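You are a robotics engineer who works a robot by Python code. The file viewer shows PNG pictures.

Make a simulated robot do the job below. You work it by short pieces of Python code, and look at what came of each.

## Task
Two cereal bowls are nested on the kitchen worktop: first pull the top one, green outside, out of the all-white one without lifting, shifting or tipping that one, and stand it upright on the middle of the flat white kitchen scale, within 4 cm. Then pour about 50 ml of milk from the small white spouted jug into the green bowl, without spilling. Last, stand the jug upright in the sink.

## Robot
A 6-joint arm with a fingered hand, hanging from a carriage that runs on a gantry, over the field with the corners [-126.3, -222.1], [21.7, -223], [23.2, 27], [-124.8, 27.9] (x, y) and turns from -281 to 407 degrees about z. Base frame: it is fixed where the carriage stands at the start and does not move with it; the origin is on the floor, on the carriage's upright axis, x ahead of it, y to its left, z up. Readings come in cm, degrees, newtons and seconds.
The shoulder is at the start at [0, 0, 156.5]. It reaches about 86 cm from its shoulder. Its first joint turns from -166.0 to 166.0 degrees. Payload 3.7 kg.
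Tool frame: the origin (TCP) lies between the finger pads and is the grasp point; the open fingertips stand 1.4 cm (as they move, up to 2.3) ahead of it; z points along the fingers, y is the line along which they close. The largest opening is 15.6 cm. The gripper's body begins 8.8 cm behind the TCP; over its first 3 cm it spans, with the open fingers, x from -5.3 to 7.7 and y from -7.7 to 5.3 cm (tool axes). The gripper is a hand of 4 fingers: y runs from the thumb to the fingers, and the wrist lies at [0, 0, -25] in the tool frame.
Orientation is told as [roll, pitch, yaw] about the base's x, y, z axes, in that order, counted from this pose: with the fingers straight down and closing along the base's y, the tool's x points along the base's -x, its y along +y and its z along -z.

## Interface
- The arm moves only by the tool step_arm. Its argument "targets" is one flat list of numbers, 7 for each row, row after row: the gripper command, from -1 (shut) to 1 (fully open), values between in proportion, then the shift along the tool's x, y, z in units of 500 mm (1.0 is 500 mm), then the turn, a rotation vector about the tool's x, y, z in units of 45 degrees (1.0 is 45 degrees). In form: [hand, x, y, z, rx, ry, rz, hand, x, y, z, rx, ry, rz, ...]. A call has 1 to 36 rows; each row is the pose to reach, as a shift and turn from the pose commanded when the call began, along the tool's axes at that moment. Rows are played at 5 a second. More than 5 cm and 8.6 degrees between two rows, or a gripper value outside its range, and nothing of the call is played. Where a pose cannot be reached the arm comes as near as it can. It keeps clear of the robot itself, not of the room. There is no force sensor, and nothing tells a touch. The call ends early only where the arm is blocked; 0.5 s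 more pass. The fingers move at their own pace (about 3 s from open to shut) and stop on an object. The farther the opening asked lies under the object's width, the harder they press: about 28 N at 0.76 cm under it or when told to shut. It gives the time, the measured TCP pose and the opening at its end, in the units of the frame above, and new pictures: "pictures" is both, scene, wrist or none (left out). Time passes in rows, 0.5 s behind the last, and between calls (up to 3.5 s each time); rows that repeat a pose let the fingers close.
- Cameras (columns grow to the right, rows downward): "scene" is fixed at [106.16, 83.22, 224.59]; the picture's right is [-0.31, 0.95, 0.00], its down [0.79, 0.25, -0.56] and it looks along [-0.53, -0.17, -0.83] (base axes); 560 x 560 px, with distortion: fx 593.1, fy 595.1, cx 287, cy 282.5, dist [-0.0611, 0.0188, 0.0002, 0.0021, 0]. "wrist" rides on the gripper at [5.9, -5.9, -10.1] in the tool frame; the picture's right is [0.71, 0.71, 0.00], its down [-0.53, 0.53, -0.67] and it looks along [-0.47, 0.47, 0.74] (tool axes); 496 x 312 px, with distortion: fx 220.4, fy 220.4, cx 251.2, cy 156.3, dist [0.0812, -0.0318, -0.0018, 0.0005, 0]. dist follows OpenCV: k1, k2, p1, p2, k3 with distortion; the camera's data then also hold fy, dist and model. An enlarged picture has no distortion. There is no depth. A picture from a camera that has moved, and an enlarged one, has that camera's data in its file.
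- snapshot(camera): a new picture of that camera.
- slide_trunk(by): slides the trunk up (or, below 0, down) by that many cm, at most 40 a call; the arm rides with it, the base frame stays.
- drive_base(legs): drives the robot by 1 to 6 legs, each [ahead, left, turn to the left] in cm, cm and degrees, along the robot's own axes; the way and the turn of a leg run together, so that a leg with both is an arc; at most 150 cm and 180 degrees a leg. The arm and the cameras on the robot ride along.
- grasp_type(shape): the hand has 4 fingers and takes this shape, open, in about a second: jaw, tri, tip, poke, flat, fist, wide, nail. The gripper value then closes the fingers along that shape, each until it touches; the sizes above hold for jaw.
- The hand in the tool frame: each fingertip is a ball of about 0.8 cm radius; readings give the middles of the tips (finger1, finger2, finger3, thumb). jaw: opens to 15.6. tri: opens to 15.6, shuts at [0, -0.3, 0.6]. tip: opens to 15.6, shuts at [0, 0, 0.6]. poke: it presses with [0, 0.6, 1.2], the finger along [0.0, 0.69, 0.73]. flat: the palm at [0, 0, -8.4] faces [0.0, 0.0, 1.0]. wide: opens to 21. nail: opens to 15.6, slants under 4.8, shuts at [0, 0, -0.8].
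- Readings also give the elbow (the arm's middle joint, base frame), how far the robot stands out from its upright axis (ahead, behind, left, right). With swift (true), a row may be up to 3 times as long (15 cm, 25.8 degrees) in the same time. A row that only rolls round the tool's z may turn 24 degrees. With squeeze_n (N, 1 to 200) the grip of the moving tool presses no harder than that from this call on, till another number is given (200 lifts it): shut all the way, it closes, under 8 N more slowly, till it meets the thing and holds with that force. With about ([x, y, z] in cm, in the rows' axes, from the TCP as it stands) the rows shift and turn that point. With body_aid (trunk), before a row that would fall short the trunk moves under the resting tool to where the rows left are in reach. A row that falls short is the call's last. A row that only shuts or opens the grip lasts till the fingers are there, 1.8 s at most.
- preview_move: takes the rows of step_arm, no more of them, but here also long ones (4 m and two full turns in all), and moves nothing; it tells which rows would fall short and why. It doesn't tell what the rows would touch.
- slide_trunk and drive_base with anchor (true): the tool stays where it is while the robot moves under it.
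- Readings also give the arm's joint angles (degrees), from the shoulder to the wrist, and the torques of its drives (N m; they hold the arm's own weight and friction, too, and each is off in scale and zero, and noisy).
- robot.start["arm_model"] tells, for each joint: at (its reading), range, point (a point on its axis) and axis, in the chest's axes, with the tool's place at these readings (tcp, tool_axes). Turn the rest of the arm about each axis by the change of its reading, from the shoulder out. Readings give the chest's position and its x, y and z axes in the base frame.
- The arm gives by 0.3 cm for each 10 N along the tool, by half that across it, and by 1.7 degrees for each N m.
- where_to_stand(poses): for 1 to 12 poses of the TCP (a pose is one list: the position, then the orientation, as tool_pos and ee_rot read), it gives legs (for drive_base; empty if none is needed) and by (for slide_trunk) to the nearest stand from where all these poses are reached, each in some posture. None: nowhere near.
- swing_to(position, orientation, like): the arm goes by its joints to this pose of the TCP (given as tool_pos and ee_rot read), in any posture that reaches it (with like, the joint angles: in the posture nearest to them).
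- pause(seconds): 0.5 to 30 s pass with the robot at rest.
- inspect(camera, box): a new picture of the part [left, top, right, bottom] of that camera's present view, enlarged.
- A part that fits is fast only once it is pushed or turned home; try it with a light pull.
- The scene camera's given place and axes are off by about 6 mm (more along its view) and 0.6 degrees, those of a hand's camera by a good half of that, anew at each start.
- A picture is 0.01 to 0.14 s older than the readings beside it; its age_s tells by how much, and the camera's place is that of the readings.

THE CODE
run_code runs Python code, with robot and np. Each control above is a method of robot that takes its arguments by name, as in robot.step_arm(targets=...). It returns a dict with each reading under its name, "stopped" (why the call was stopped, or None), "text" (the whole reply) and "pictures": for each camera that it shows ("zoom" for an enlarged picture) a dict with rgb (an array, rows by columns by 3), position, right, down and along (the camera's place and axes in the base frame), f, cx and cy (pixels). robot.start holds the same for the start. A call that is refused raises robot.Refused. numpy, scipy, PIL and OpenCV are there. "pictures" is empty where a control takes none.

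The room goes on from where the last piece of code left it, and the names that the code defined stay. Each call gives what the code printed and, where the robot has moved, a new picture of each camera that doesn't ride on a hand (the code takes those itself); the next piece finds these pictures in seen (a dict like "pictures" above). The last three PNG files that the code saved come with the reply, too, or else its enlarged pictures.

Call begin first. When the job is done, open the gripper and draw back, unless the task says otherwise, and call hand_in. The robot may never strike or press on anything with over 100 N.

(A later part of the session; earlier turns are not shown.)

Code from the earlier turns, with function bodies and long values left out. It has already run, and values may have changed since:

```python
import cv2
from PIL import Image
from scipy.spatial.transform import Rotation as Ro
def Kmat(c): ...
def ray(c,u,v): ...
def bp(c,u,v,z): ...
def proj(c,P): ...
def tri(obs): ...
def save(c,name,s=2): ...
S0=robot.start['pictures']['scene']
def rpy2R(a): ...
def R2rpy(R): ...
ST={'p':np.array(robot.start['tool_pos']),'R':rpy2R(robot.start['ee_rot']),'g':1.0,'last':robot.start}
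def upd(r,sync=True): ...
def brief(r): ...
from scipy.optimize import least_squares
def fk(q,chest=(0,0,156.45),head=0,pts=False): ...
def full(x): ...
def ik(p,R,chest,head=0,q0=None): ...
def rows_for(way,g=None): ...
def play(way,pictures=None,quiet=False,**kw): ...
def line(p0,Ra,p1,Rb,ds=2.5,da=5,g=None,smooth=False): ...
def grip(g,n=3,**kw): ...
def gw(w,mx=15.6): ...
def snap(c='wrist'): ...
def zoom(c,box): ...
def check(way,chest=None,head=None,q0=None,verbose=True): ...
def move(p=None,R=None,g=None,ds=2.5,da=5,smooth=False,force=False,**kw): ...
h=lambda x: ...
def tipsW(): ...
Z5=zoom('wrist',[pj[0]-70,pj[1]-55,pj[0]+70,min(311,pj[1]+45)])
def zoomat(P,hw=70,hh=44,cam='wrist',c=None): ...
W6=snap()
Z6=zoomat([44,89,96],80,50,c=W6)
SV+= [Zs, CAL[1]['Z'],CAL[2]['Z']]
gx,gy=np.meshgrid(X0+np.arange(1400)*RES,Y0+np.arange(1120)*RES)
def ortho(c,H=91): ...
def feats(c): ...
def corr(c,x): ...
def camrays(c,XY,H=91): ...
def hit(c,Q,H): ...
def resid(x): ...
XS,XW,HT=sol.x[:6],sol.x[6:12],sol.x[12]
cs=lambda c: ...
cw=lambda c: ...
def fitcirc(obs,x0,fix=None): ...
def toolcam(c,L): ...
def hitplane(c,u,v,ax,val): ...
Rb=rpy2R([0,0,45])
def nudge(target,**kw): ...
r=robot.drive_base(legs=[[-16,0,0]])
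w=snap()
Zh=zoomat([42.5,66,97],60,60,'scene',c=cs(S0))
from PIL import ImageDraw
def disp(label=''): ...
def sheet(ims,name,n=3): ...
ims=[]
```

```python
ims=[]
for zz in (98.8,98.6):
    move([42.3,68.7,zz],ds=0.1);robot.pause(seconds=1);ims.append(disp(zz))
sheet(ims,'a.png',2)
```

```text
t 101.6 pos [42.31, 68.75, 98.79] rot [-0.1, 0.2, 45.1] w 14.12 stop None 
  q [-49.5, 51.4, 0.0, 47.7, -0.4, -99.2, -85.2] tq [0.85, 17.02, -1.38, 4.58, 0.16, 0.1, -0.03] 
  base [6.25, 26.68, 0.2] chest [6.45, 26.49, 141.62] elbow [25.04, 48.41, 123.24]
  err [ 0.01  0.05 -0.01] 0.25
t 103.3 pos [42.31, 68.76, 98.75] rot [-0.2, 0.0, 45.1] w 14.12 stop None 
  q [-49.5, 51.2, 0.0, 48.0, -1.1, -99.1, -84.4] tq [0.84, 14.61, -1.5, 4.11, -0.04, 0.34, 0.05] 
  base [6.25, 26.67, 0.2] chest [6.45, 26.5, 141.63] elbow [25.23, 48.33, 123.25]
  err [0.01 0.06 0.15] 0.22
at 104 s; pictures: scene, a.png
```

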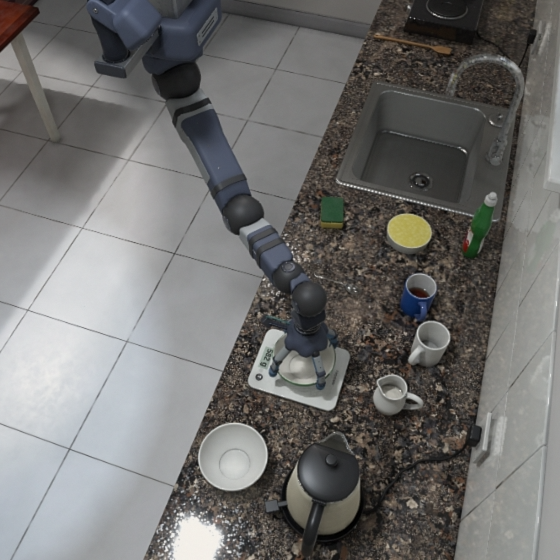

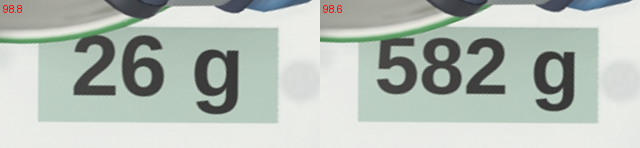

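```python
grip(gw(18.5,21),3)
move(ST['p']+[0,0,7.5],ds=1.0)
robot.pause(seconds=2)
ims=[disp('released')]
w=snap();save(w,'b.png')
Zh=zoomat([42.5,66,97],60,60,'scene',c=cs(S0));save(Zh,'c.png')
sheet(ims,'a.png',1)
```

```text
t 106.5 pos [42.27, 68.78, 98.54] rot [-0.1, 0.0, 45.1] w 18.56 stop None 
  q [-49.5, 51.3, 0.0, 47.3, -0.3, -98.7, -85.2] tq [0.51, 15.81, -1.52, 3.55, 0.07, 0.09, 0.03] 
  base [6.25, 26.67, 0.2] chest [6.46, 26.5, 141.62] elbow [24.86, 48.63, 123.03]
  err [-0.03  0.08 -0.06] 0.14
t 108.5 pos [42.39, 68.7, 106.22] rot [-0.1, -0.1, 45.1] w 18.56 stop None 
  q [-49.5, 53.9, 0.0, 58.1, -0.2, -112.1, -85.4] tq [0.58, 16.21, -1.45, 3.55, 0.08, 0.12, 0.0] 
  base [6.25, 26.67, 0.2] chest [6.46, 26.5, 141.62] elbow [25.54, 49.05, 124.34]
  err [0.09 0.   0.12] 0.17
at 111 s; pictures: scene, b.png, c.png, a.png
```

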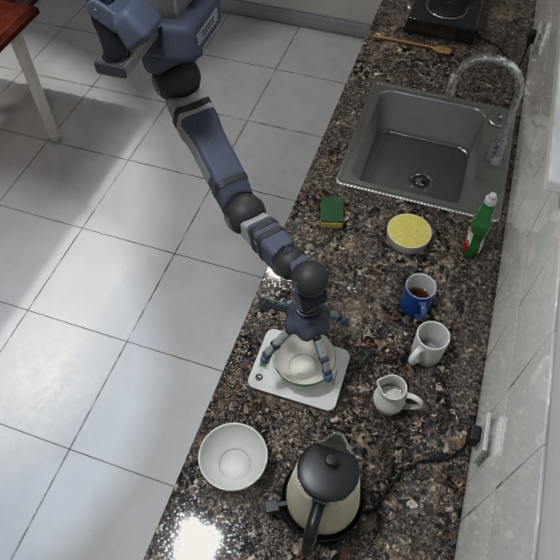

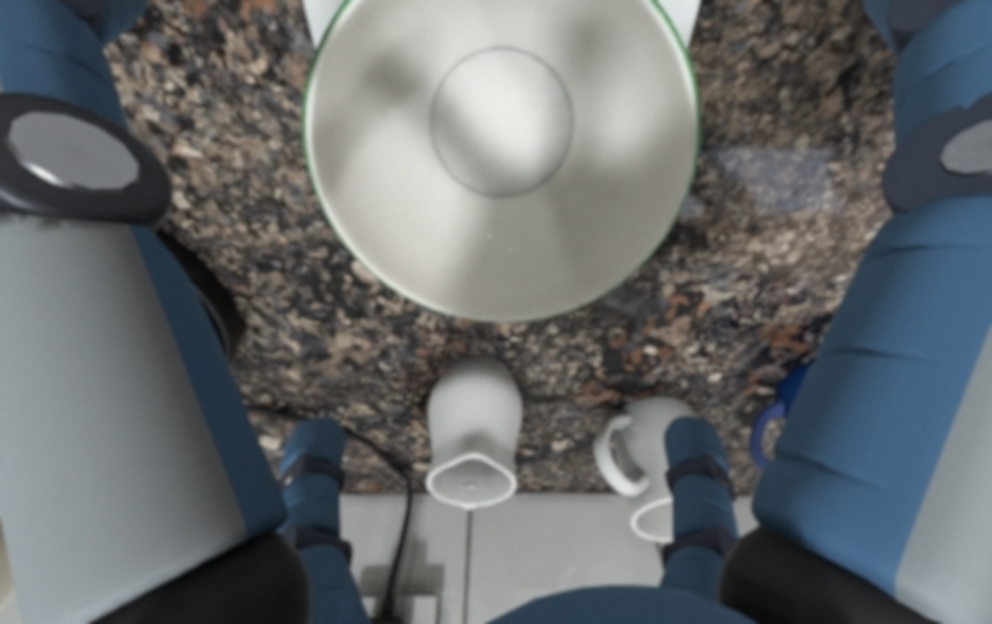

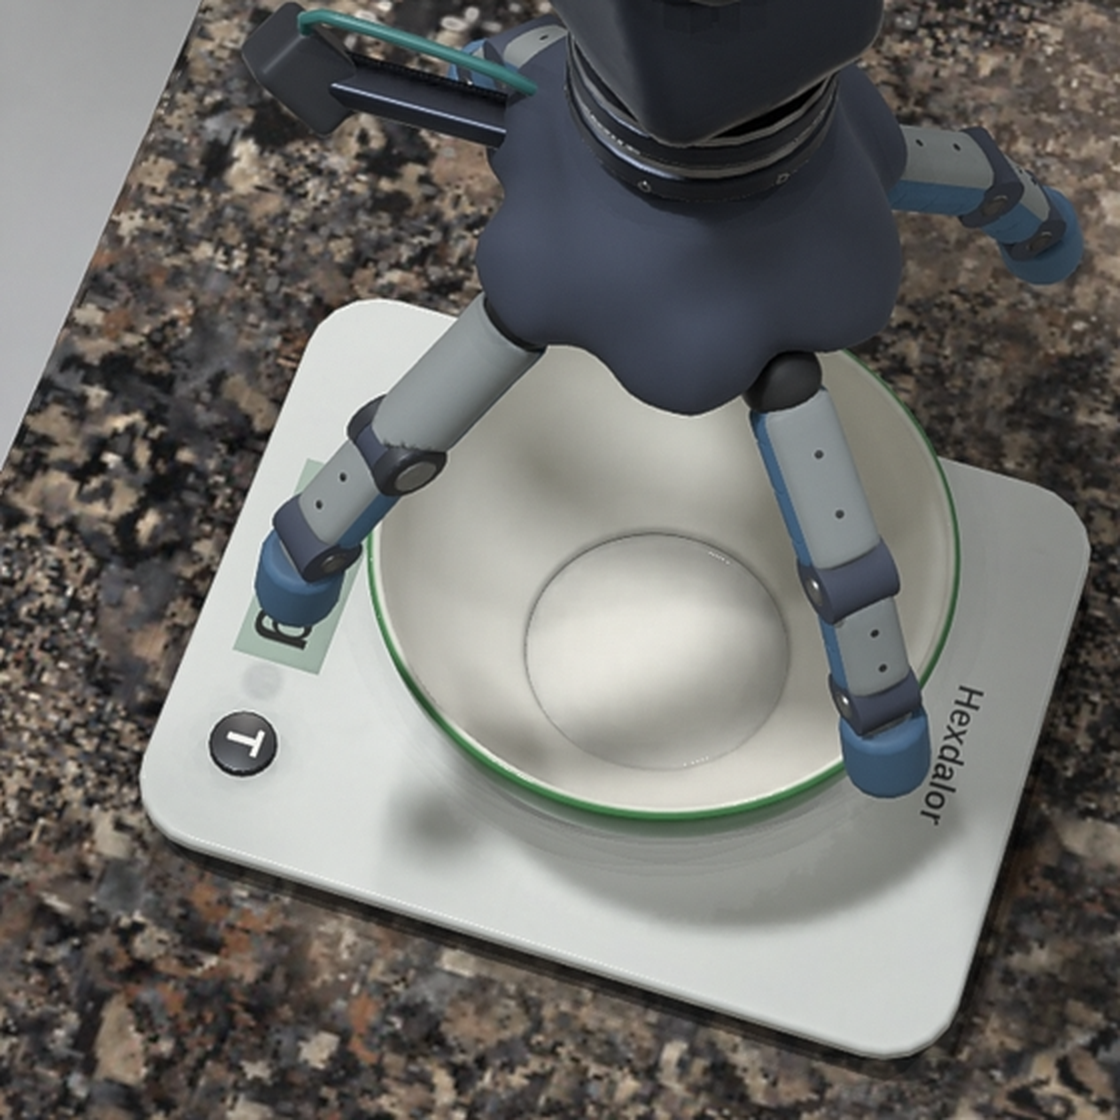

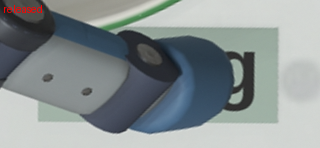

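```python
Z7=zoomat([44,89,96],70,44);save(Z7,'a.png')
r=upd(robot.slide_trunk(by=4));brief(r)
r=upd(robot.drive_base(legs=[[-14,0,0]]));brief(r)
ims=[disp('bowl only')]
Zj=zoomat([44,91,96],32,32,'scene',c=cs(S0));save(Zj,'b.png')
sheet(ims,'c.png',1)
```

```text
t 111.6 pos [42.44, 68.82, 110.02] rot [-0.1, 0.0, 45.1] w 18.56 stop None 
  q [-49.5, 53.9, 0.0, 58.0, -0.1, -112.1, -85.4] tq [0.64, 16.38, -1.37, 3.86, 0.06, -0.02, 0.01] 
  base [6.25, 26.67, 0.2] chest [6.51, 26.46, 145.65] elbow [25.56, 49.06, 128.71]
t 113.2 pos [28.4, 68.67, 110.03] rot [-0.1, 0.1, 45.1] w 18.56 stop None 
  q [-49.5, 54.0, 0.0, 58.1, -0.2, -112.1, -85.4] tq [0.47, 16.03, -1.16, 3.75, 0.11, 0.07, -0.03] 
  base [-7.38, 26.25, 0.1] chest [-7.61, 26.47, 145.55] elbow [11.85, 48.99, 128.5]
at 113 s; pictures: scene, a.png, b.png, c.png
```

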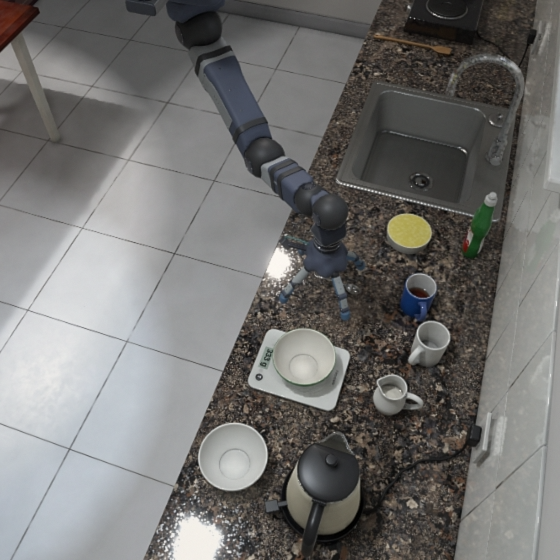

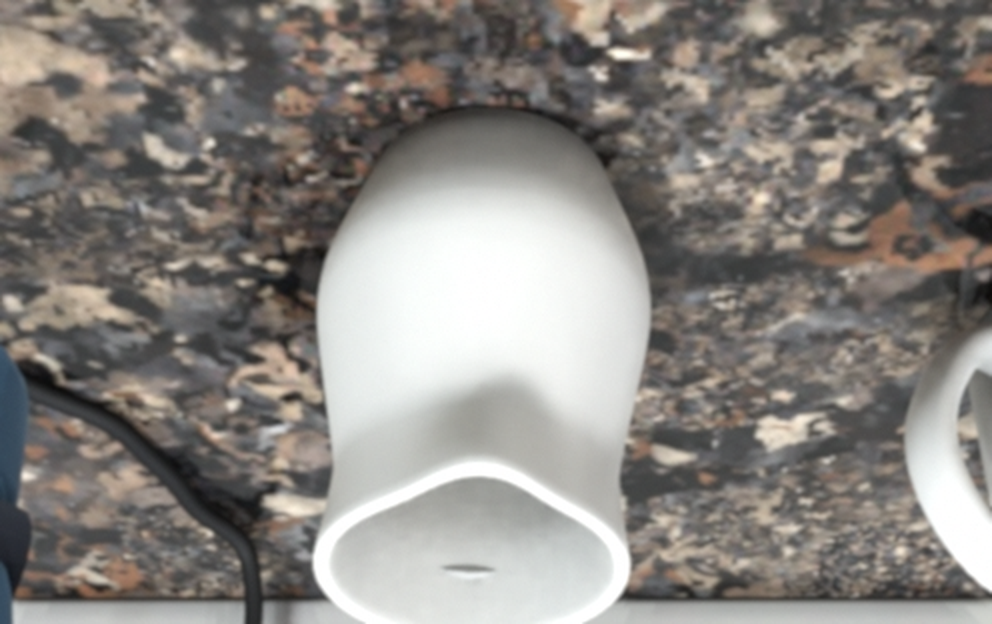

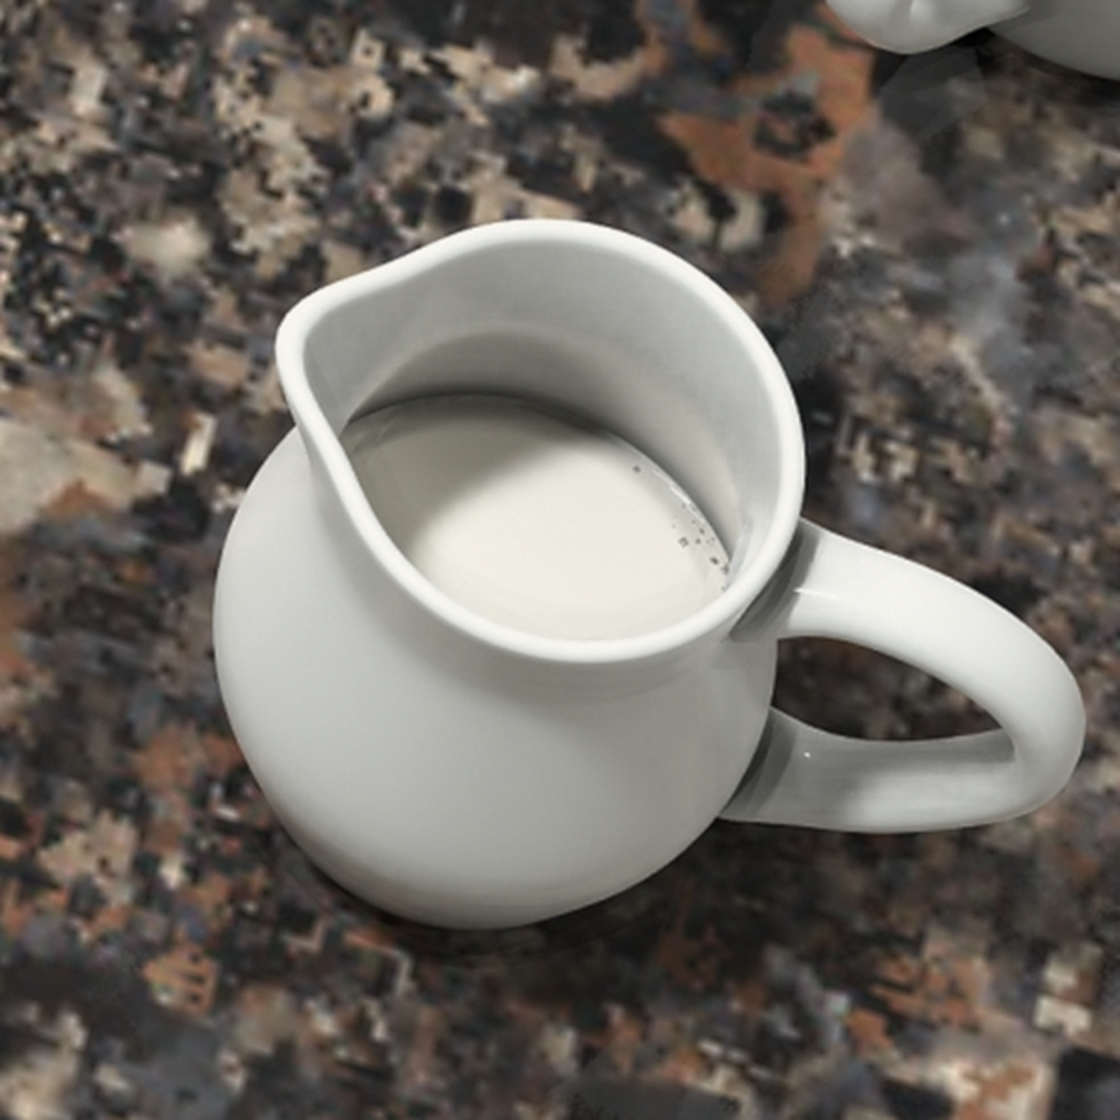

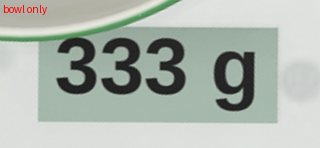

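```python
cj,c5,c6,c7=cs(Zj),cw(Z5),cw(Z6),cw(Z7)
JR,e=fitcirc([(cj,[(555,230),(790,460),(585,650),(720,300),(740,600),(470,620)]),(c7,[(322,565),(622,570)]),(c6,[(672,490),(530,578),(580,429),(630,548)]),(c5,[(694,550),(467,610),(650,602)])],[44,89,100,3.2]);print('rim',JR,e)
LIP,e=tri([(cj,h(290),h(350)),(c7,h(480),h(468)),(c6,h(405),h(472)),(c5,h(580),h(504))]);print('lip',LIP,e, np.degrees(np.arctan2(*(LIP-JR[:3])[1::-1])))
sil=[(c7,[(490,108),(430,118),(560,124),(385,155),(600,160),(355,200),(622,205),(328,255),(643,258),(317,310),(651,310),(323,380),(642,370),(331,440),(627,440),(332,490),(621,490)]),
     (c6,[(510,136),(450,152),(580,155),(410,195),(612,190),(385,250),(650,250),(373,310),(665,310),(385,380),(403,420),(660,400)]),
     (c5,[(500,231),(440,248),(570,255),(400,285),(610,295),(383,330),(640,340),(378,390),(655,410),(397,460),(661,460),(435,520),(450,550)]),
     (cj,[(270,460),(228,530),(214,620),(232,710),(280,810),(340,880),(480,928),(600,898),(690,845),(775,670)])]
ZK=np.array([0,0.5,1.5,2.5,3.5,4.5,5.5,6.5,7.5,8.3,9.2])
from scipy.interpolate import PchipInterpolator,CubicSpline
zz=np.linspace(0,8.9,90)
def silres(x):
    rr=CubicSpline(ZK,x[2:])(zz);out=[]
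    for c,pts in sil:
        for u,v in pts:
            p,r=ray(c,h(u),h(v));P=p+r*((HT+zz-p[2])/r[2])[:,None]
            # closest approach to the body of revolution
            d=np.linalg.norm(P[:,:2]-x[:2],axis=1)-rr
            out.append(d.min()*abs(r[2]))
    return np.r_[out,0.05*np.diff(x[2:],2),0.3*(x[-1]-(JR[3]+.15))]
s=least_squares(silres,np.r_[JR[:2],2.8,3,3.5,3.8,3.9,3.8,3.6,3.3,3.1,3.1,3.2]);print(s.x,np.abs(s.fun).max())
JX=s.x
for lv in (94,95,96,97): print(lv,[round(np.linalg.norm(bp(cj,h(u),h(v),lv)[:2]-JX[:2]),2) for u,v in [(380,403),(470,393),(560,405),(650,460),(725,550)]])
print('handle',[bp(cj,h(1085),h(720),z_) for z_ in (96,97,98)], tri([(cj,h(1075),h(720)),(c6,h(748),h(505))]))
```

```text
rim [ 44.58  90.32 100.73   2.93] 0.18494648775848566
lip [ 44.2   86.56 100.88] [np.float64(0.32528287157219615), np.float64(0.12429764468089279), np.float64(0.305213413903114), np.float64(0.39557258868958484)] -95.6210848792265
[44.5  90.32  2.52  2.88  3.23  3.51  3.74  3.65  3.52  3.29  2.99  2.94
  3.01] 0.10512115132027731
94 [np.float64(3.68), np.float64(3.64), np.float64(3.7), np.float64(3.61), np.float64(3.58)]
95 [np.float64(3.31), np.float64(3.18), np.float64(3.2), np.float64(3.14), np.float64(3.23)]
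96 [np.float64(2.99), np.float64(2.73), np.float64(2.7), np.float64(2.68), np.float64(2.93)]
97 [np.float64(2.71), np.float64(2.31), np.float64(2.2), np.float64(2.23), np.float64(2.68)]
handle [array([44.12, 97.97, 96.  ]), array([44.6 , 97.86, 97.  ]), array([45.09, 97.75, 98.  ])] (array([45.16, 97.64, 98.12]), [np.float64(0.040203752384492225), np.float64(0.040203752384482816)])
at 113 s; pictures: none, as the robot has not moved
```

```python
JC=np.array([44.53,90.32,HT]);JH=10.05
ZP=np.array([0,0.5,1.5,2.5,3.5,4.5,5.5,6.5,7.5,8.3,9.2,10.05]);RP=np.array([2.52,2.88,3.23,3.53,3.72,3.68,3.52,3.27,3.02,2.94,2.98,3.1])
rprof=PchipInterpolator(ZP,RP)
# jug frame: x toward spout, z up
def jr(z,t): return rprof(z)+0.85*np.clip((z-7.3)/2.75,0,1)**1.5*np.exp(-(t/0.5)**2)
T_,Z_=np.meshgrid(np.linspace(-np.pi,np.pi,72,endpoint=False),np.linspace(0,JH,41))
Rr=jr(Z_,T_);JP=np.stack([Rr*np.cos(T_),Rr*np.sin(T_),Z_],-1).reshape(-1,3)
a=np.linspace(-np.pi/2,np.pi/2,25)
HP=np.array([[-(3.1+4.4*np.cos(t)**0.8),v,6.2+3.2*np.sin(t)] for t in a for v in (-.7,0,.7)])
JP=np.vstack([JP,HP])
g=np.mgrid[-4:4.01:0.1,-4:4.01:0.1,0.5:JH:0.1].reshape(3,-1).T
inn=np.hypot(g[:,0],g[:,1])<jr(g[:,2],np.arctan2(g[:,1],g[:,0]))-0.3;g=g[inn]
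print('cap',len(g)*1e-3,'at level',[(l,(g[:,2]<l).sum()*1e-3) for l in (3.4,3.7,4.0)])
lipJ=np.array([3.7,0,JH])
def vol(th):
    t=np.radians(th);up=np.array([-np.sin(t),0,np.cos(t)]);return (g@up<lipJ@up).sum()*1e-3
print([(t,round(vol(t))) for t in range(50,100,3)])
def fingers(op):
    f=(op-7.28)/(14.7-7.28)
    A=np.array([[4.1,-8.5],[6.54,-4.18],[5.88,-1.03],[4.5,.6]]);B=np.array([[4.1,-8.5],[7.18,-4.6],[8.1,-1.42],[8.2,.65]])
    K=A+(B-A)*f
    pts=np.vstack([K[i]+(K[i+1]-K[i])*t for i in range(3) for t in np.linspace(0,1,8)])
    return pts
from scipy.spatial import cKDTree
tree=cKDTree(JP)
def clear(lean,hz,op,du=0):
    # lean>0: wrist toward the handle. tips' plane through height hz on the axis
    t=np.radians(lean);zt=np.array([np.sin(t),0,-np.cos(t)]);u=np.array([np.cos(t),0,np.sin(t)]);v=np.array([0,1,0])
    O=np.array([du,0,hz])-0.6*zt;F=fingers(op);out=[]
    for s in (1,-1):
        P=O+F[:,1:2]*zt+F[:,0:1]*(s*u+v)/2**.5;d=tree.query(P)[0]-0.8
        out+= [d[:8].min(),d[8:16].min(),d[-1],P[-1,2]]
    Q=(JP-O);out.append((Q@zt).min()+8.4)
    return np.round(out,1)
for lean in (-20,10,15,20,25):
    for hz in (3.7,4.2): print(lean,hz,clear(lean,hz,7.3),clear(lean,hz,11.5))
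Zm=cs(zoom('scene',[240,180,480,420]))
o_gx,o_gy=gx,gy
gx,gy=np.meshgrid(np.arange(-25,65,0.1),np.arange(115,45,-0.1))
im=Image.fromarray(ortho(Zm,HT));d=ImageDraw.Draw(im)
for x in range(-20,65,10): d.line([((x+25)*10,0),((x+25)*10,700)],fill=(0,255,255));d.text(((x+25)*10+2,2),str(x),fill=(255,255,0))
for y in range(50,115,10): d.line([(0,(115-y)*10),(900,(115-y)*10)],fill=(0,255,255));d.text((2,(115-y)*10+2),str(y),fill=(255,255,0))
im.save('a.png')
```

```text
cap 276.823 at level [(3.4, np.float64(84.773)), (3.7, np.float64(95.808)), (4.0, np.float64(106.819))]
[(50, 156), (53, 141), (56, 124), (59, 106), (62, 89), (65, 73), (68, 57), (71, 43), (74, 31), (77, 20), (80, 10), (83, 4), (86, 0), (89, 0), (92, 0), (95, 0), (98, 0)]
-20 3.7 [ 2.4  1.6  0.   2.6  0.8  1.3 -0.1  4.8  1.7] [2.4 2.9 2.1 2.1 1.  1.8 2.  5.3 1.7]
-20 4.2 [ 2.5  1.6 -0.1  3.1  1.1  1.4  0.   5.3  2.2] [2.5 2.9 2.  2.6 1.4 1.8 2.1 5.8 2.2]
10 3.7 [ 1.   1.4 -0.   4.3  2.   1.6 -0.   3.1  2.2] [1.2 2.4 2.1 4.5 2.1 2.8 2.1 2.9 2.2]
10 4.2 [ 1.3  1.5  0.   4.8  2.2  1.6 -0.   3.6  2.7] [1.5 2.3 2.1 5.  2.3 2.9 2.  3.4 2.7]
15 3.7 [ 0.9  1.3 -0.   4.5  2.2  1.6 -0.   2.9  2.1] [1.1 2.  2.  4.9 2.3 2.9 2.1 2.5 2.1]
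15 4.2 [ 1.2  1.4  0.   5.   2.3  1.6 -0.1  3.4  2.5] [1.5 2.  2.1 5.4 2.5 2.9 2.  3.  2.5]
20 3.7 [ 0.8  1.3 -0.1  4.8  2.1  1.6  0.   2.6  2. ] [1.  1.8 2.  5.3 2.2 2.9 2.1 2.1 2. ]
20 4.2 [ 1.1  1.4  0.   5.3  2.3  1.6 -0.1  3.1  2.4] [1.4 1.8 2.1 5.8 2.4 2.9 2.  2.6 2.4]
25 3.7 [ 0.7  1.2 -0.1  5.   2.   1.6  0.   2.4  1.8] [1.  1.5 2.  5.6 2.  2.9 2.1 1.7 1.8]
25 4.2 [ 1.   1.2  0.   5.5  2.1  1.6 -0.1  2.9  2.3] [1.3 1.6 2.1 6.1 2.2 2.9 2.  2.2 2.3]
at 113 s; pictures: a.png
```

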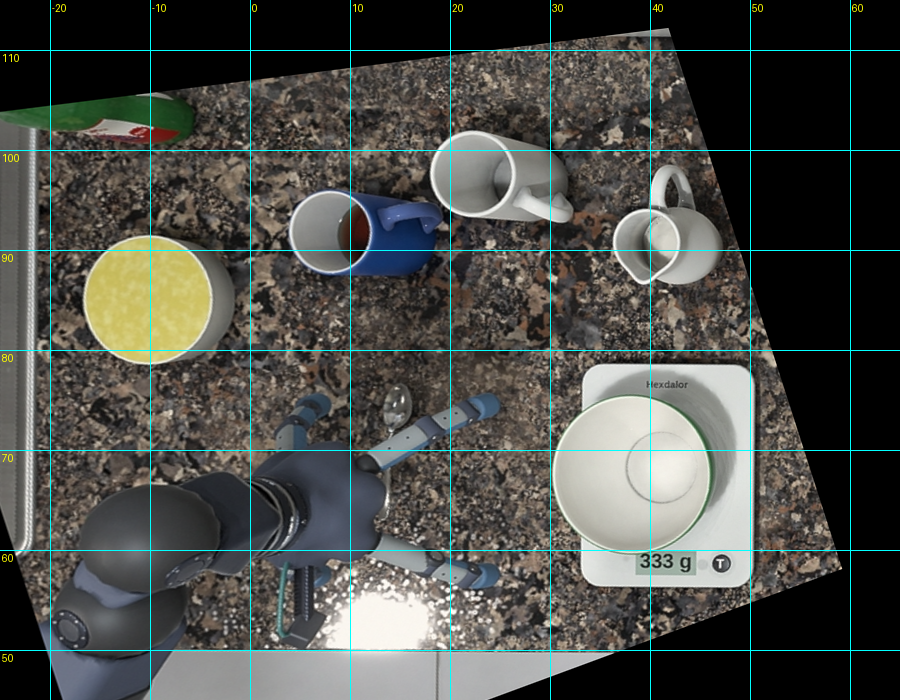

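```python
def dirv(a): return np.array([np.cos(np.radians(a)),np.sin(np.radians(a)),0])
def toolR(pitch,az,camaz=None):
    # fingers pitched outward by 'pitch' toward azimuth az; camera toward camaz (when upright)
    camaz=az if camaz is None else camaz
    Rv=rpy2R([0,0,camaz-225])
    return Ro.from_rotvec(np.cross([0,0,-1],dirv(az))*np.radians(pitch)).as_matrix()@Rv
Rg1=toolR(21,71.3,84.4)
print(Rg1[:,2],Rg1@np.array([1,-1,0])/2**.5)
Pg1=JC+[0,0,3.9]-0.6*Rg1[:,2]
for zc in (126,129,132,135,140):
    print(zc,[(ik(Pg1+[0,0,d],Rg1,[22.9,26.7,zc],0.1,[-71,60,0,30,0,-70,135])[0].round(0),round(ik(Pg1+[0,0,d],Rg1,[22.9,26.7,zc],0.1,[-71,60,0,30,0,-70,135])[1],2)) for d in (0,14)])
upd(robot.grasp_type(shape='jaw'),False)
grip(gw(11.5),2,quiet=True)
move([14,76,111],toolR(15,66,300))
```

```text
[ 0.11  0.34 -0.93] [0.08 0.93 0.35]
126 [(array([-72.,  63.,   0.,  46.,   4., -88., 118.]), np.float64(0.01)), (array([ -71.,   76.,    0.,   47.,    0., -102.,  122.]), np.float64(0.0))]
129 [(array([-71.,  61.,   0.,  43.,  -0., -83., 122.]), np.float64(0.0)), (array([ -71.,   72.,    0.,   48.,    0., -100.,  122.]), np.float64(0.0))]
132 [(array([-71.,  60.,   0.,  38.,  -0., -77., 122.]), np.float64(0.0)), (array([-71.,  69.,   0.,  49.,   0., -97., 122.]), np.float64(0.0))]
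135 [(array([-71.,  61.,   0.,  30.,  -0., -70., 122.]), np.float64(0.0)), (array([-71.,  66.,   0.,  49.,   0., -94., 122.]), np.float64(0.0))]
140 [(array([-71.,  64.,   0.,  13.,  -0., -55., 122.]), np.float64(0.8)), (array([-72.,  63.,   0.,  46.,   4., -88., 118.]), np.float64(0.01))]
t 117.7 pos [13.99, 75.86, 111.29] rot [-2.3, -15.0, 75.4] w 11.48 stop None 
  q [-66.4, 39.6, 0.0, 88.7, 0.0, -113.1, -98.6] tq [0.98, 13.54, -1.21, 3.25, 0.07, 0.41, -0.03] 
  base [-7.42, 26.25, 0.1] chest [-7.65, 26.47, 145.55] elbow [2.11, 49.06, 121.63]
  err [-0.01 -0.14  0.29] 0.24
at 118 s; pictures: scene
```

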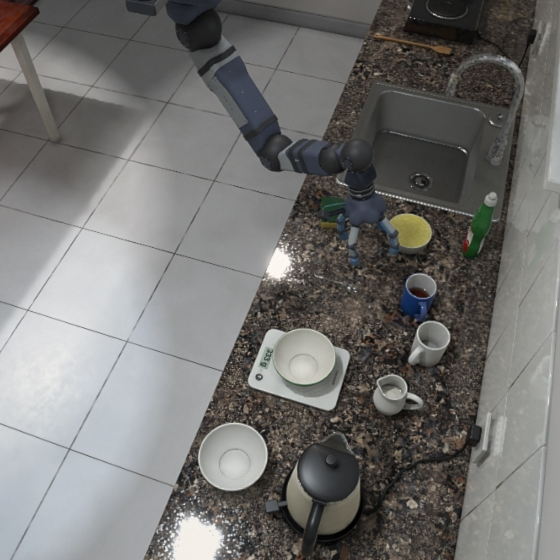

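```python
way=[(ST['p'],toolR(15,66,a),ST['g']) for a in np.linspace(300,84.4,28)[1:]]
check(way);play(way)
move([14.0,89.5,110],Rg1,ds=2,da=3)
r=upd(robot.drive_base(legs=[[30.3,0.2,0]]));brief(r)
w=snap();save(w,'a.png')
```

```text
ik worst 0.0 qmin [ -66.36   39.79    0.     87.9    -0.26 -112.69  -90.38] qmax [ -66.36   39.79    0.     87.9    -0.26 -112.69  117.23] maxstep 7.985185185280201
t 123.8 pos [14.01, 76.0, 111.12] rot [-6.9, 13.6, -141.5] w 11.48 stop None 
  q [-66.4, 39.7, 0.0, 88.5, -0.3, -113.0, 117.4] tq [0.44, 13.49, -1.53, 3.59, 0.06, 0.45, -0.02] 
  base [-7.42, 26.25, 0.1] chest [-7.66, 26.47, 145.55] elbow [2.11, 49.06, 121.63]
  err [0.01 0.   0.12] 0.24
t 125.8 pos [14.0, 89.38, 110.04] rot [-11.5, 17.7, -142.3] w 11.48 stop None 
  q [-70.7, 58.8, 0.0, 43.7, -1.9, -81.6, 123.2] tq [0.22, 16.92, -1.22, 4.5, 0.13, 0.62, 0.03] 
  base [-7.42, 26.25, 0.1] chest [-7.66, 26.47, 145.55] elbow [2.64, 55.69, 131.17]
  err [ 0.   -0.12  0.04] 0.11
t 127.9 pos [44.29, 89.64, 110.06] rot [-11.6, 17.7, -142.3] w 11.48 stop None 
  q [-70.6, 58.8, 0.0, 43.7, -2.7, -81.4, 123.8] tq [0.48, 16.35, -1.32, 4.41, 0.15, 0.58, -0.03] 
  base [22.98, 26.61, 0.1] chest [22.87, 26.73, 145.66] elbow [33.22, 55.78, 131.39]
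at 128 s; pictures: scene, a.png
```

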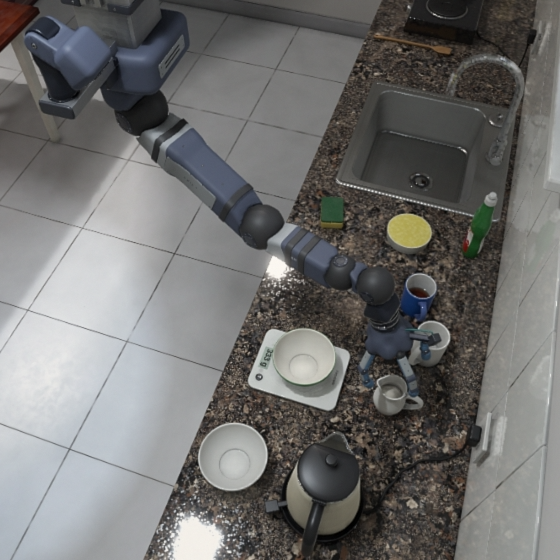

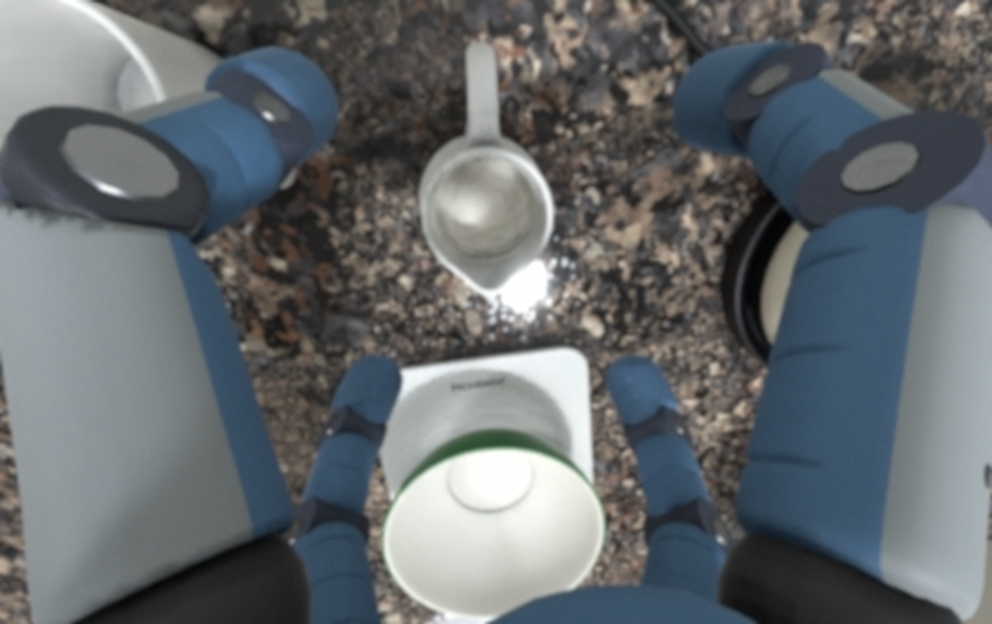

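```python
def jugpts(C,az,Rj=None):
    if Rj is None: Rj=Ro.from_euler('z',az,degrees=True).as_matrix()
    t=np.linspace(-np.pi,np.pi,60);out=[]
    for z_,dr in ((JH,-0.15),(3.7,0),(0,0)):
        r_=jr(np.full_like(t,z_),t)+dr;out.append(np.stack([r_*np.cos(t),r_*np.sin(t),np.full_like(t,z_)],1))
    out.append(HP[1::3])
    return [C+o@Rj.T for o in out]
def overlay(c,sets,name,s=2):
    im=Image.fromarray(np.array(c['rgb']).astype(np.uint8));im=im.resize((im.width*s,im.height*s),Image.LANCZOS);d=ImageDraw.Draw(im)
    for P,col in zip(sets,['red','cyan','yellow','magenta','lime','orange']*3):
        for u,v in (proj(c,P)+.5)*s-.5: d.ellipse([u-1.5,v-1.5,u+1.5,v+1.5],fill=col)
    im.save(name)
r=upd(robot.slide_trunk(by=-4));brief(r)
Z8=corr(zoomat(JC+[0,2,8],100,63),XW)
overlay(Z8,jugpts(JC,-95.6),'a.png')
overlay(cs(Zj),jugpts(JC,-95.6),'b.png')
overlay(c6,jugpts(JC,-95.6),'c.png')
```

```text
t 129.0 pos [44.48, 89.6, 105.89] rot [-11.6, 17.7, -142.3] w 11.48 stop None 
  q [-70.6, 58.8, 0.0, 43.6, -2.5, -81.4, 123.7] tq [0.52, 16.45, -1.31, 4.07, 0.17, 0.72, 0.01] 
  base [23.02, 26.61, 0.1] chest [22.9, 26.7, 141.62] elbow [33.03, 55.91, 127.02]
at 129 s; pictures: scene, a.png, b.png, c.png
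```

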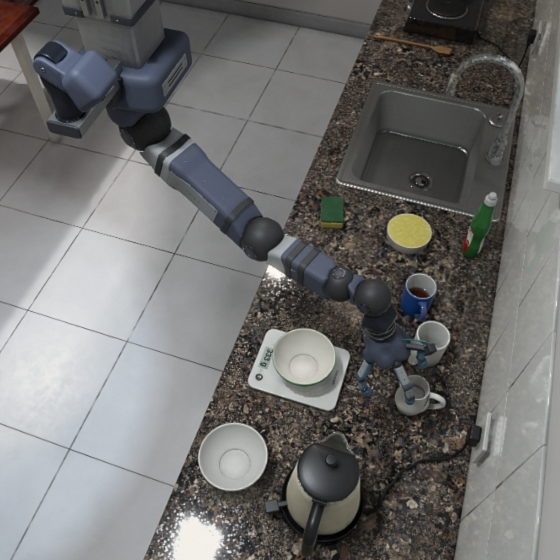

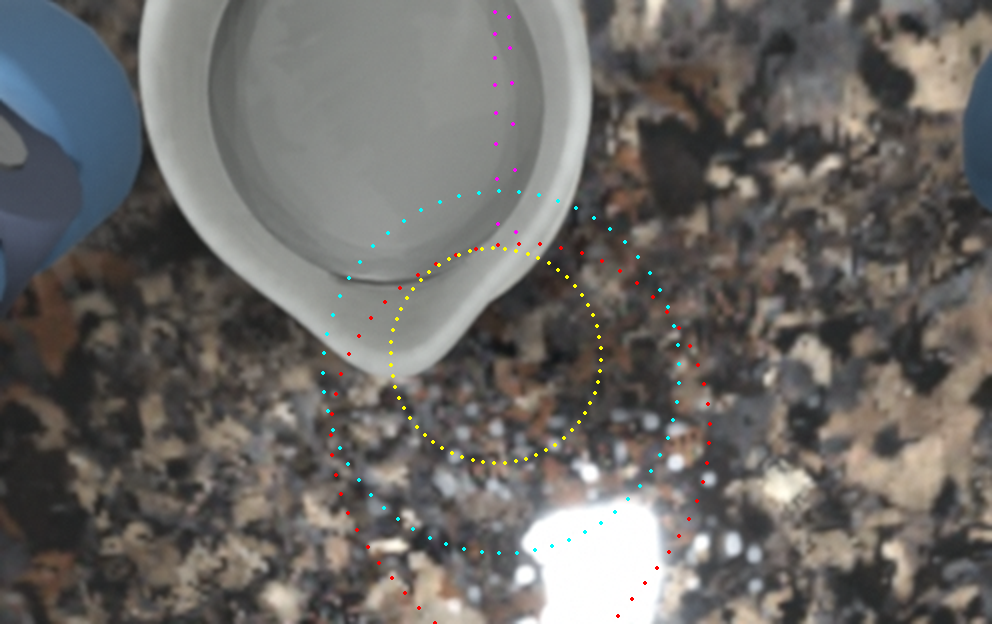

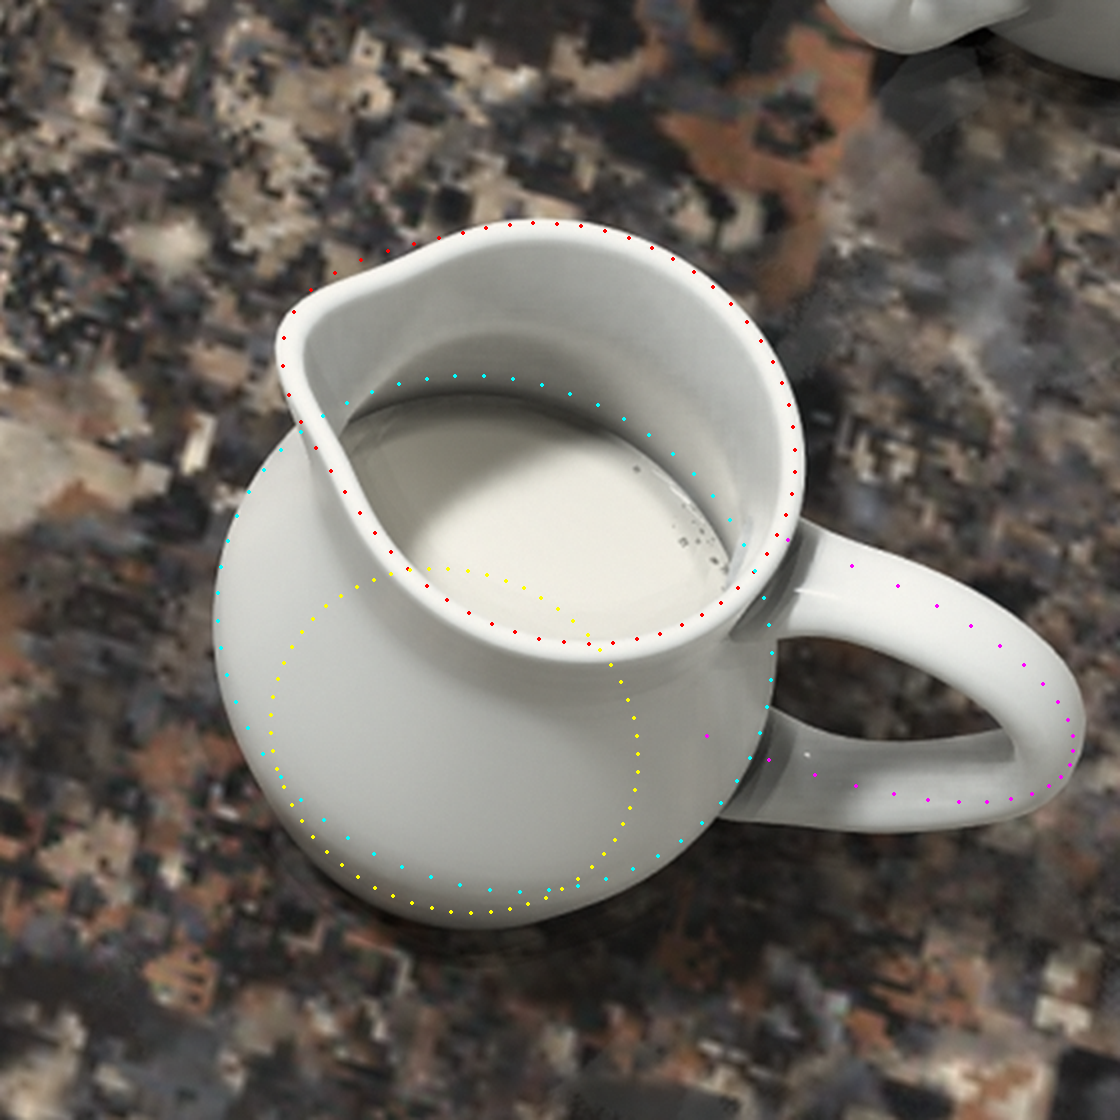

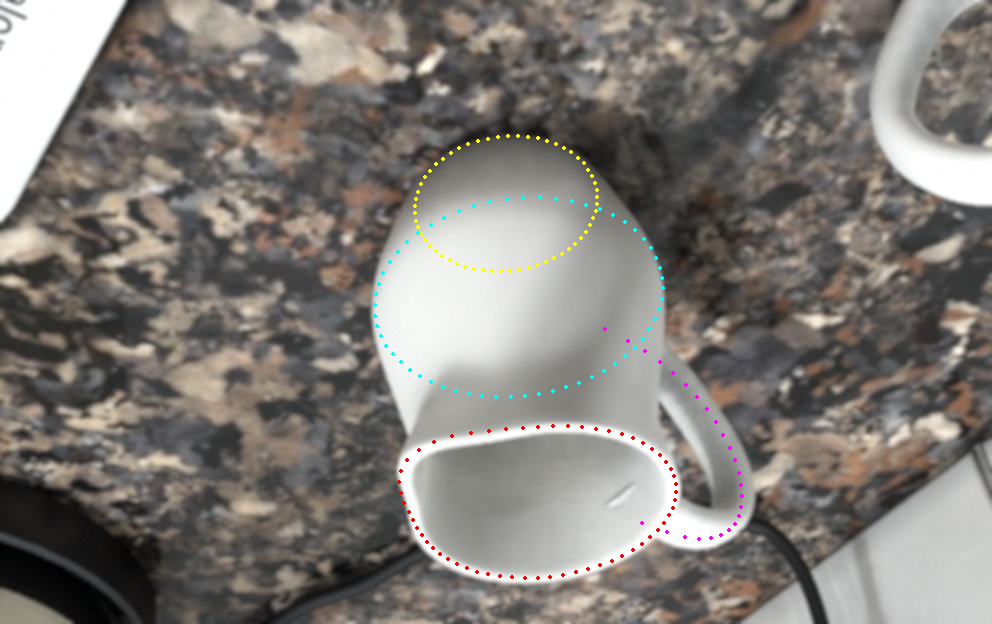

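```python
print(tipsW())
w=snap();save(w,'a.png')
Zj2=zoomat([44,93,98],50,50,'scene',c=cs(S0));overlay(cs(Zj2),jugpts(JC,-95.6),'b.png')
print(r['text'])
```

```text
[[ 49.57  93.66 107.23]
 [ 48.77  84.9  104.  ]
 [ 39.61  85.97 103.25]
 [ 40.27  94.68 106.47]]
clock: 129.0
tool_pos: [44.48, 89.6, 105.89]
ee_rot: [-11.6, 17.7, -142.3]
width: 11.48
shape: jaw
fingertips: [[6.61, 0.05, 0.71], [-0.08, 6.61, 0.64], [-6.59, 0.03, 0.68], [-0.04, -6.58, 0.72]]
joint angles: [-70.6, 58.8, 0.0, 43.6, -2.5, -81.4, 123.7]
joint torques: [0.52, 16.45, -1.31, 4.07, 0.17, 0.72, 0.01]
elbow: [33.03, 55.91, 127.02]
trunk travel left (down, up): [-48.3, 19.6]
robot x, y, heading: [23.02, 26.61, 0.1]
stands out: [28.4, 9.4, 69.6, 9.4]
chest position: [22.9, 26.7, 141.62]
chest axes: [[1.0, 0.0007, 0.0], [-0.0007, 1.0, 0.0], [0.0, 0.0, 1.0]]
at 133 s; pictures: a.png, b.png
```

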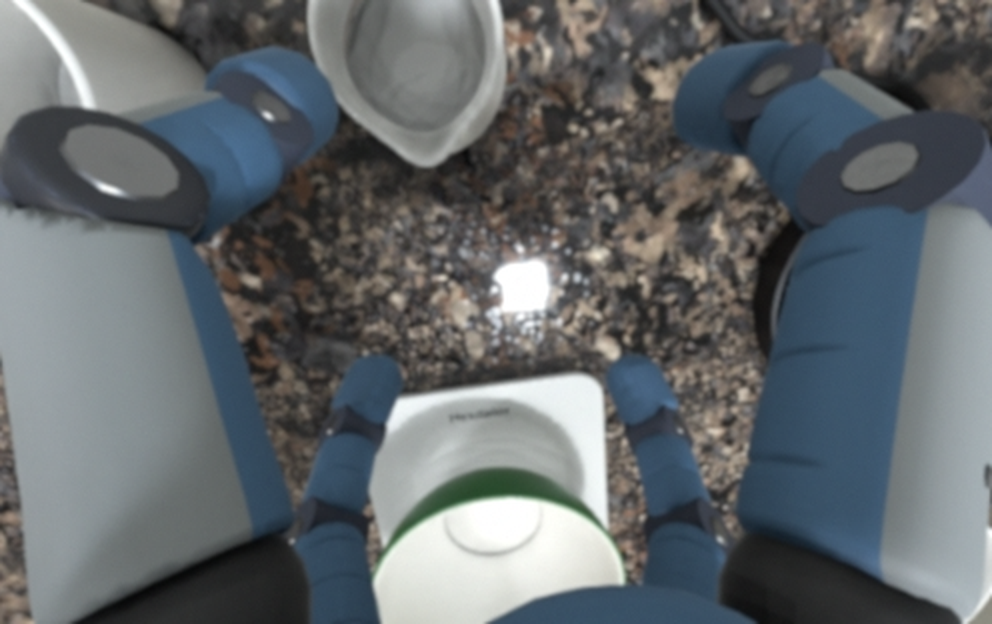

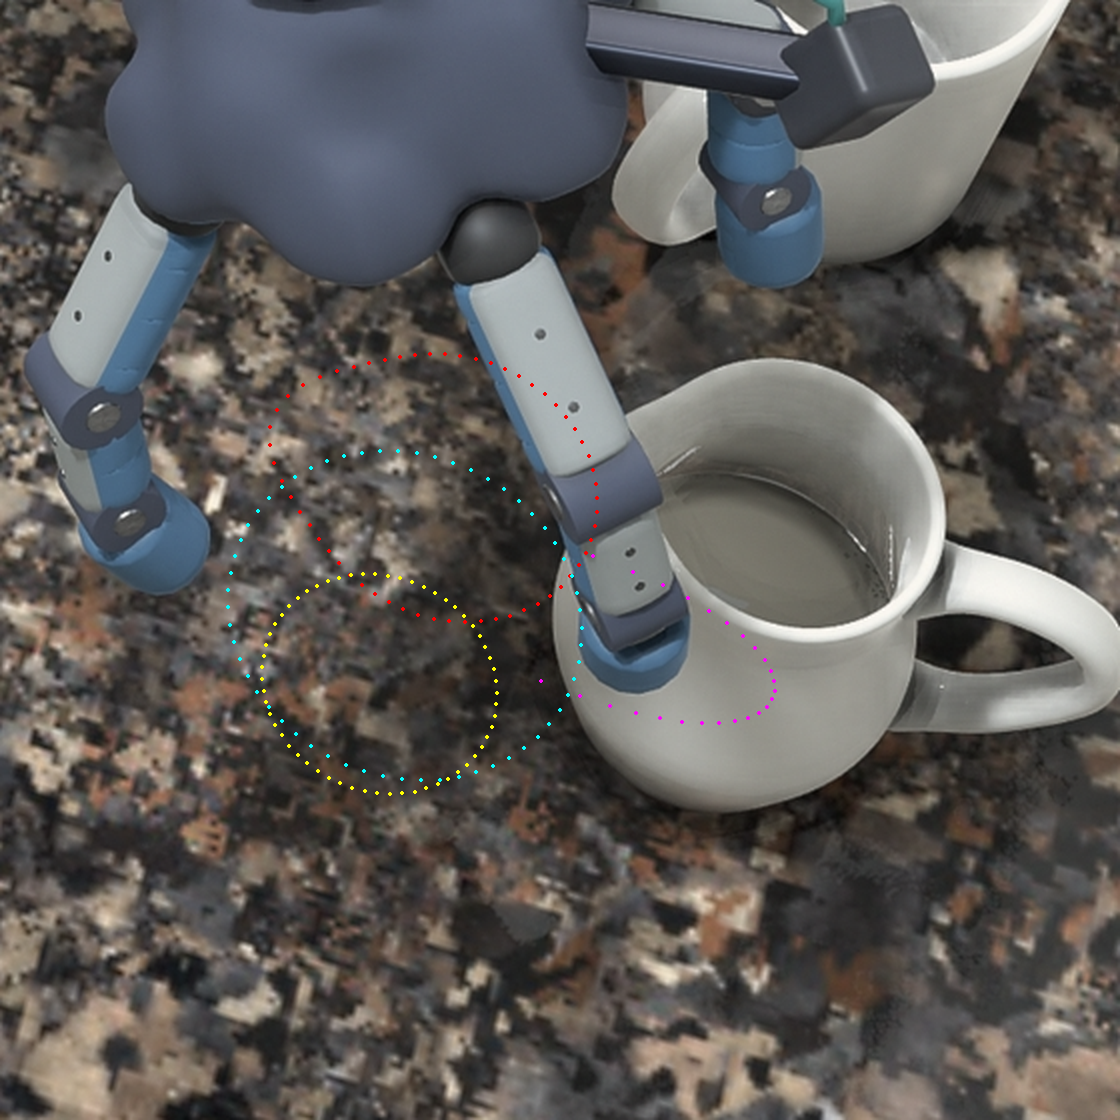

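```python
cj2=cs(Zj2);cw2=corr(w,XW)
x,e=fitcirc([(cj2,[(790,365),(938,520),(810,635),(880,402),(715,610),(905,602)]),(cw2,[(313,20),(499,40)]),(Z8,[(150,70),(582,100)])],[43,97,100.75,2.93]);print(x,e)
Ln=bp(Z8,h(398),h(368),100.75);print(Ln,np.degrees(np.arctan2(*(Ln[:2]-x[:2])[::-1])))
JC2=np.array([x[0],x[1],HT]);AZ2=np.degrees(np.arctan2(*(Ln[:2]-x[:2])[::-1]))
overlay(cj2,jugpts(JC2,AZ2),'b.png');overlay(cw2,jugpts(JC2,AZ2),'a.png')
print('mug',fitcirc([(cs(SV[2]),[(2*333,2*150),(2*400,2*94),(2*468,2*165),(2*410,2*211)]),(cw(W6),[(826,195),(682,258),(770,174),(730,281)])],[28,96,100,4]))
print('mug handle',tri([(cs(SV[2]),298,250),(cw(W6),h(605),h(235))]))
ch=np.array(ST['last']['chest position']);az=np.degrees(np.arctan2(*(JC2-ch)[1::-1]));print(az,np.linalg.norm((JC2-ch)[:2]))
for lean in (32,35,38,42):
    print(lean,clear(-lean,3.9,7.3),clear(-lean,3.9,11.5),clear(-lean,4.6,7.3))
    R_=toolR(lean,az,AZ2+180);P_=JC2+[0,0,4.2]-0.6*R_[:,2]
    for zc in (118,122,126,130):
        q,e=ik(P_,R_,[22.9,26.7,zc],0.1,[-71,60,0,30,0,-70,135]);print('   ',zc,q.round(0),round(e,2),fk(q,[22.9,26.7,zc],0.1,True)[2][3])
```

```text
[ 42.88  96.8  101.2    3.02] 0.467253530523009
[ 42.79  91.7  100.75] -91.04507312634125
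mug (array([ 28.15,  96.72, 100.15,   3.79]), np.float64(0.06258749150006038))
mug handle (array([34.  , 92.61, 96.33]), [np.float64(0.16387606996265336), np.float64(0.16387606996264767)])
74.08846954144175 72.89317157464386
32 [ 3.3  1.6 -0.1  2.2  0.7  0.9 -0.1  5.6  1.7] [3.3 2.8 2.  1.4 1.1 1.3 1.9 6.4 1.7] [ 3.4  1.5 -0.3  2.9  1.2  0.9  0.   6.3  2.3]
    118 [-74.  71.   0.  40.  -0. -79. 120.] 0.0 [ 32.03  58.69 110.42]
    122 [-74.  68.   0.  38.   0. -74. 120.] 0.0 [ 31.9   58.27 112.69]
    126 [-74.  67.   0.  33.   0. -68. 120.] 0.0 [ 31.83  57.99 115.74]
    130 [-74.  68.   0.  21.   0. -57. 120.] 0.0 [ 31.91  58.27 120.71]
35 [ 3.6  1.6 -0.1  2.1  0.7  0.8 -0.2  5.7  1.7] [3.6 2.8 2.  1.2 1.  1.2 1.9 6.6 1.7] [ 3.6  1.5 -0.3  2.8  1.2  0.8  0.   6.4  2.3]
    118 [-74.  67.   0.  48.  -0. -80. 120.] 0.0 [ 31.85  58.06 107.98]
    122 [-74.  64.   0.  46.   0. -75. 120.] 0.0 [ 31.69  57.49 110.22]
    126 [-74.  62.   0.  42.   0. -69. 120.] 0.0 [ 31.56  57.05 113.04]
    130 [-74.  61.   0.  35.   0. -61. 120.] 0.0 [ 31.52  56.91 116.69]
38 [ 3.6  1.5 -0.1  1.9  0.7  0.8 -0.2  5.9  1.7] [3.9 2.8 1.9 1.  1.1 1.2 1.9 6.8 1.7] [ 3.7  1.5 -0.3  2.6  1.2  0.7 -0.   6.6  2.3]
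    118 [-74.  63.   0.  54.  -0. -79. 120.] 0.0 [ 31.66  57.41 105.99]
    122 [-74.  60.   0.  52.   0. -74. 120.] 0.0 [ 31.47  56.73 108.25]
    126 [-74.  58.   0.  48.   0. -68. 120.] 0.0 [ 31.31  56.17 111.01]
    130 [-74.  57.   0.  42.   0. -61. 120.] 0.0 [ 31.22  55.87 114.39]
42 [ 3.6  1.5 -0.2  1.8  0.7  0.7 -0.2  6.   1.8] [4.  2.8 1.9 0.8 1.1 1.1 1.8 7.  1.8] [ 3.6  1.4 -0.3  2.5  1.1  0.6 -0.1  6.7  2.3]
    118 [-74.  59.   0.  61.  -0. -78. 120.] 0.0 [ 31.4   56.51 103.74]
    122 [-74.  56.   0.  59.   0. -73. 120.] 0.0 [ 31.17  55.7  106.05]
    126 [-74.  54.   0.  55.   0. -67. 120.] 0.0 [ 30.98  55.04 108.8 ]
    130 [-74.  52.   0.  49.   0. -60. 120.] 0.0 [ 30.86  54.61 112.07]
at 133 s; pictures: b.png, a.png
```

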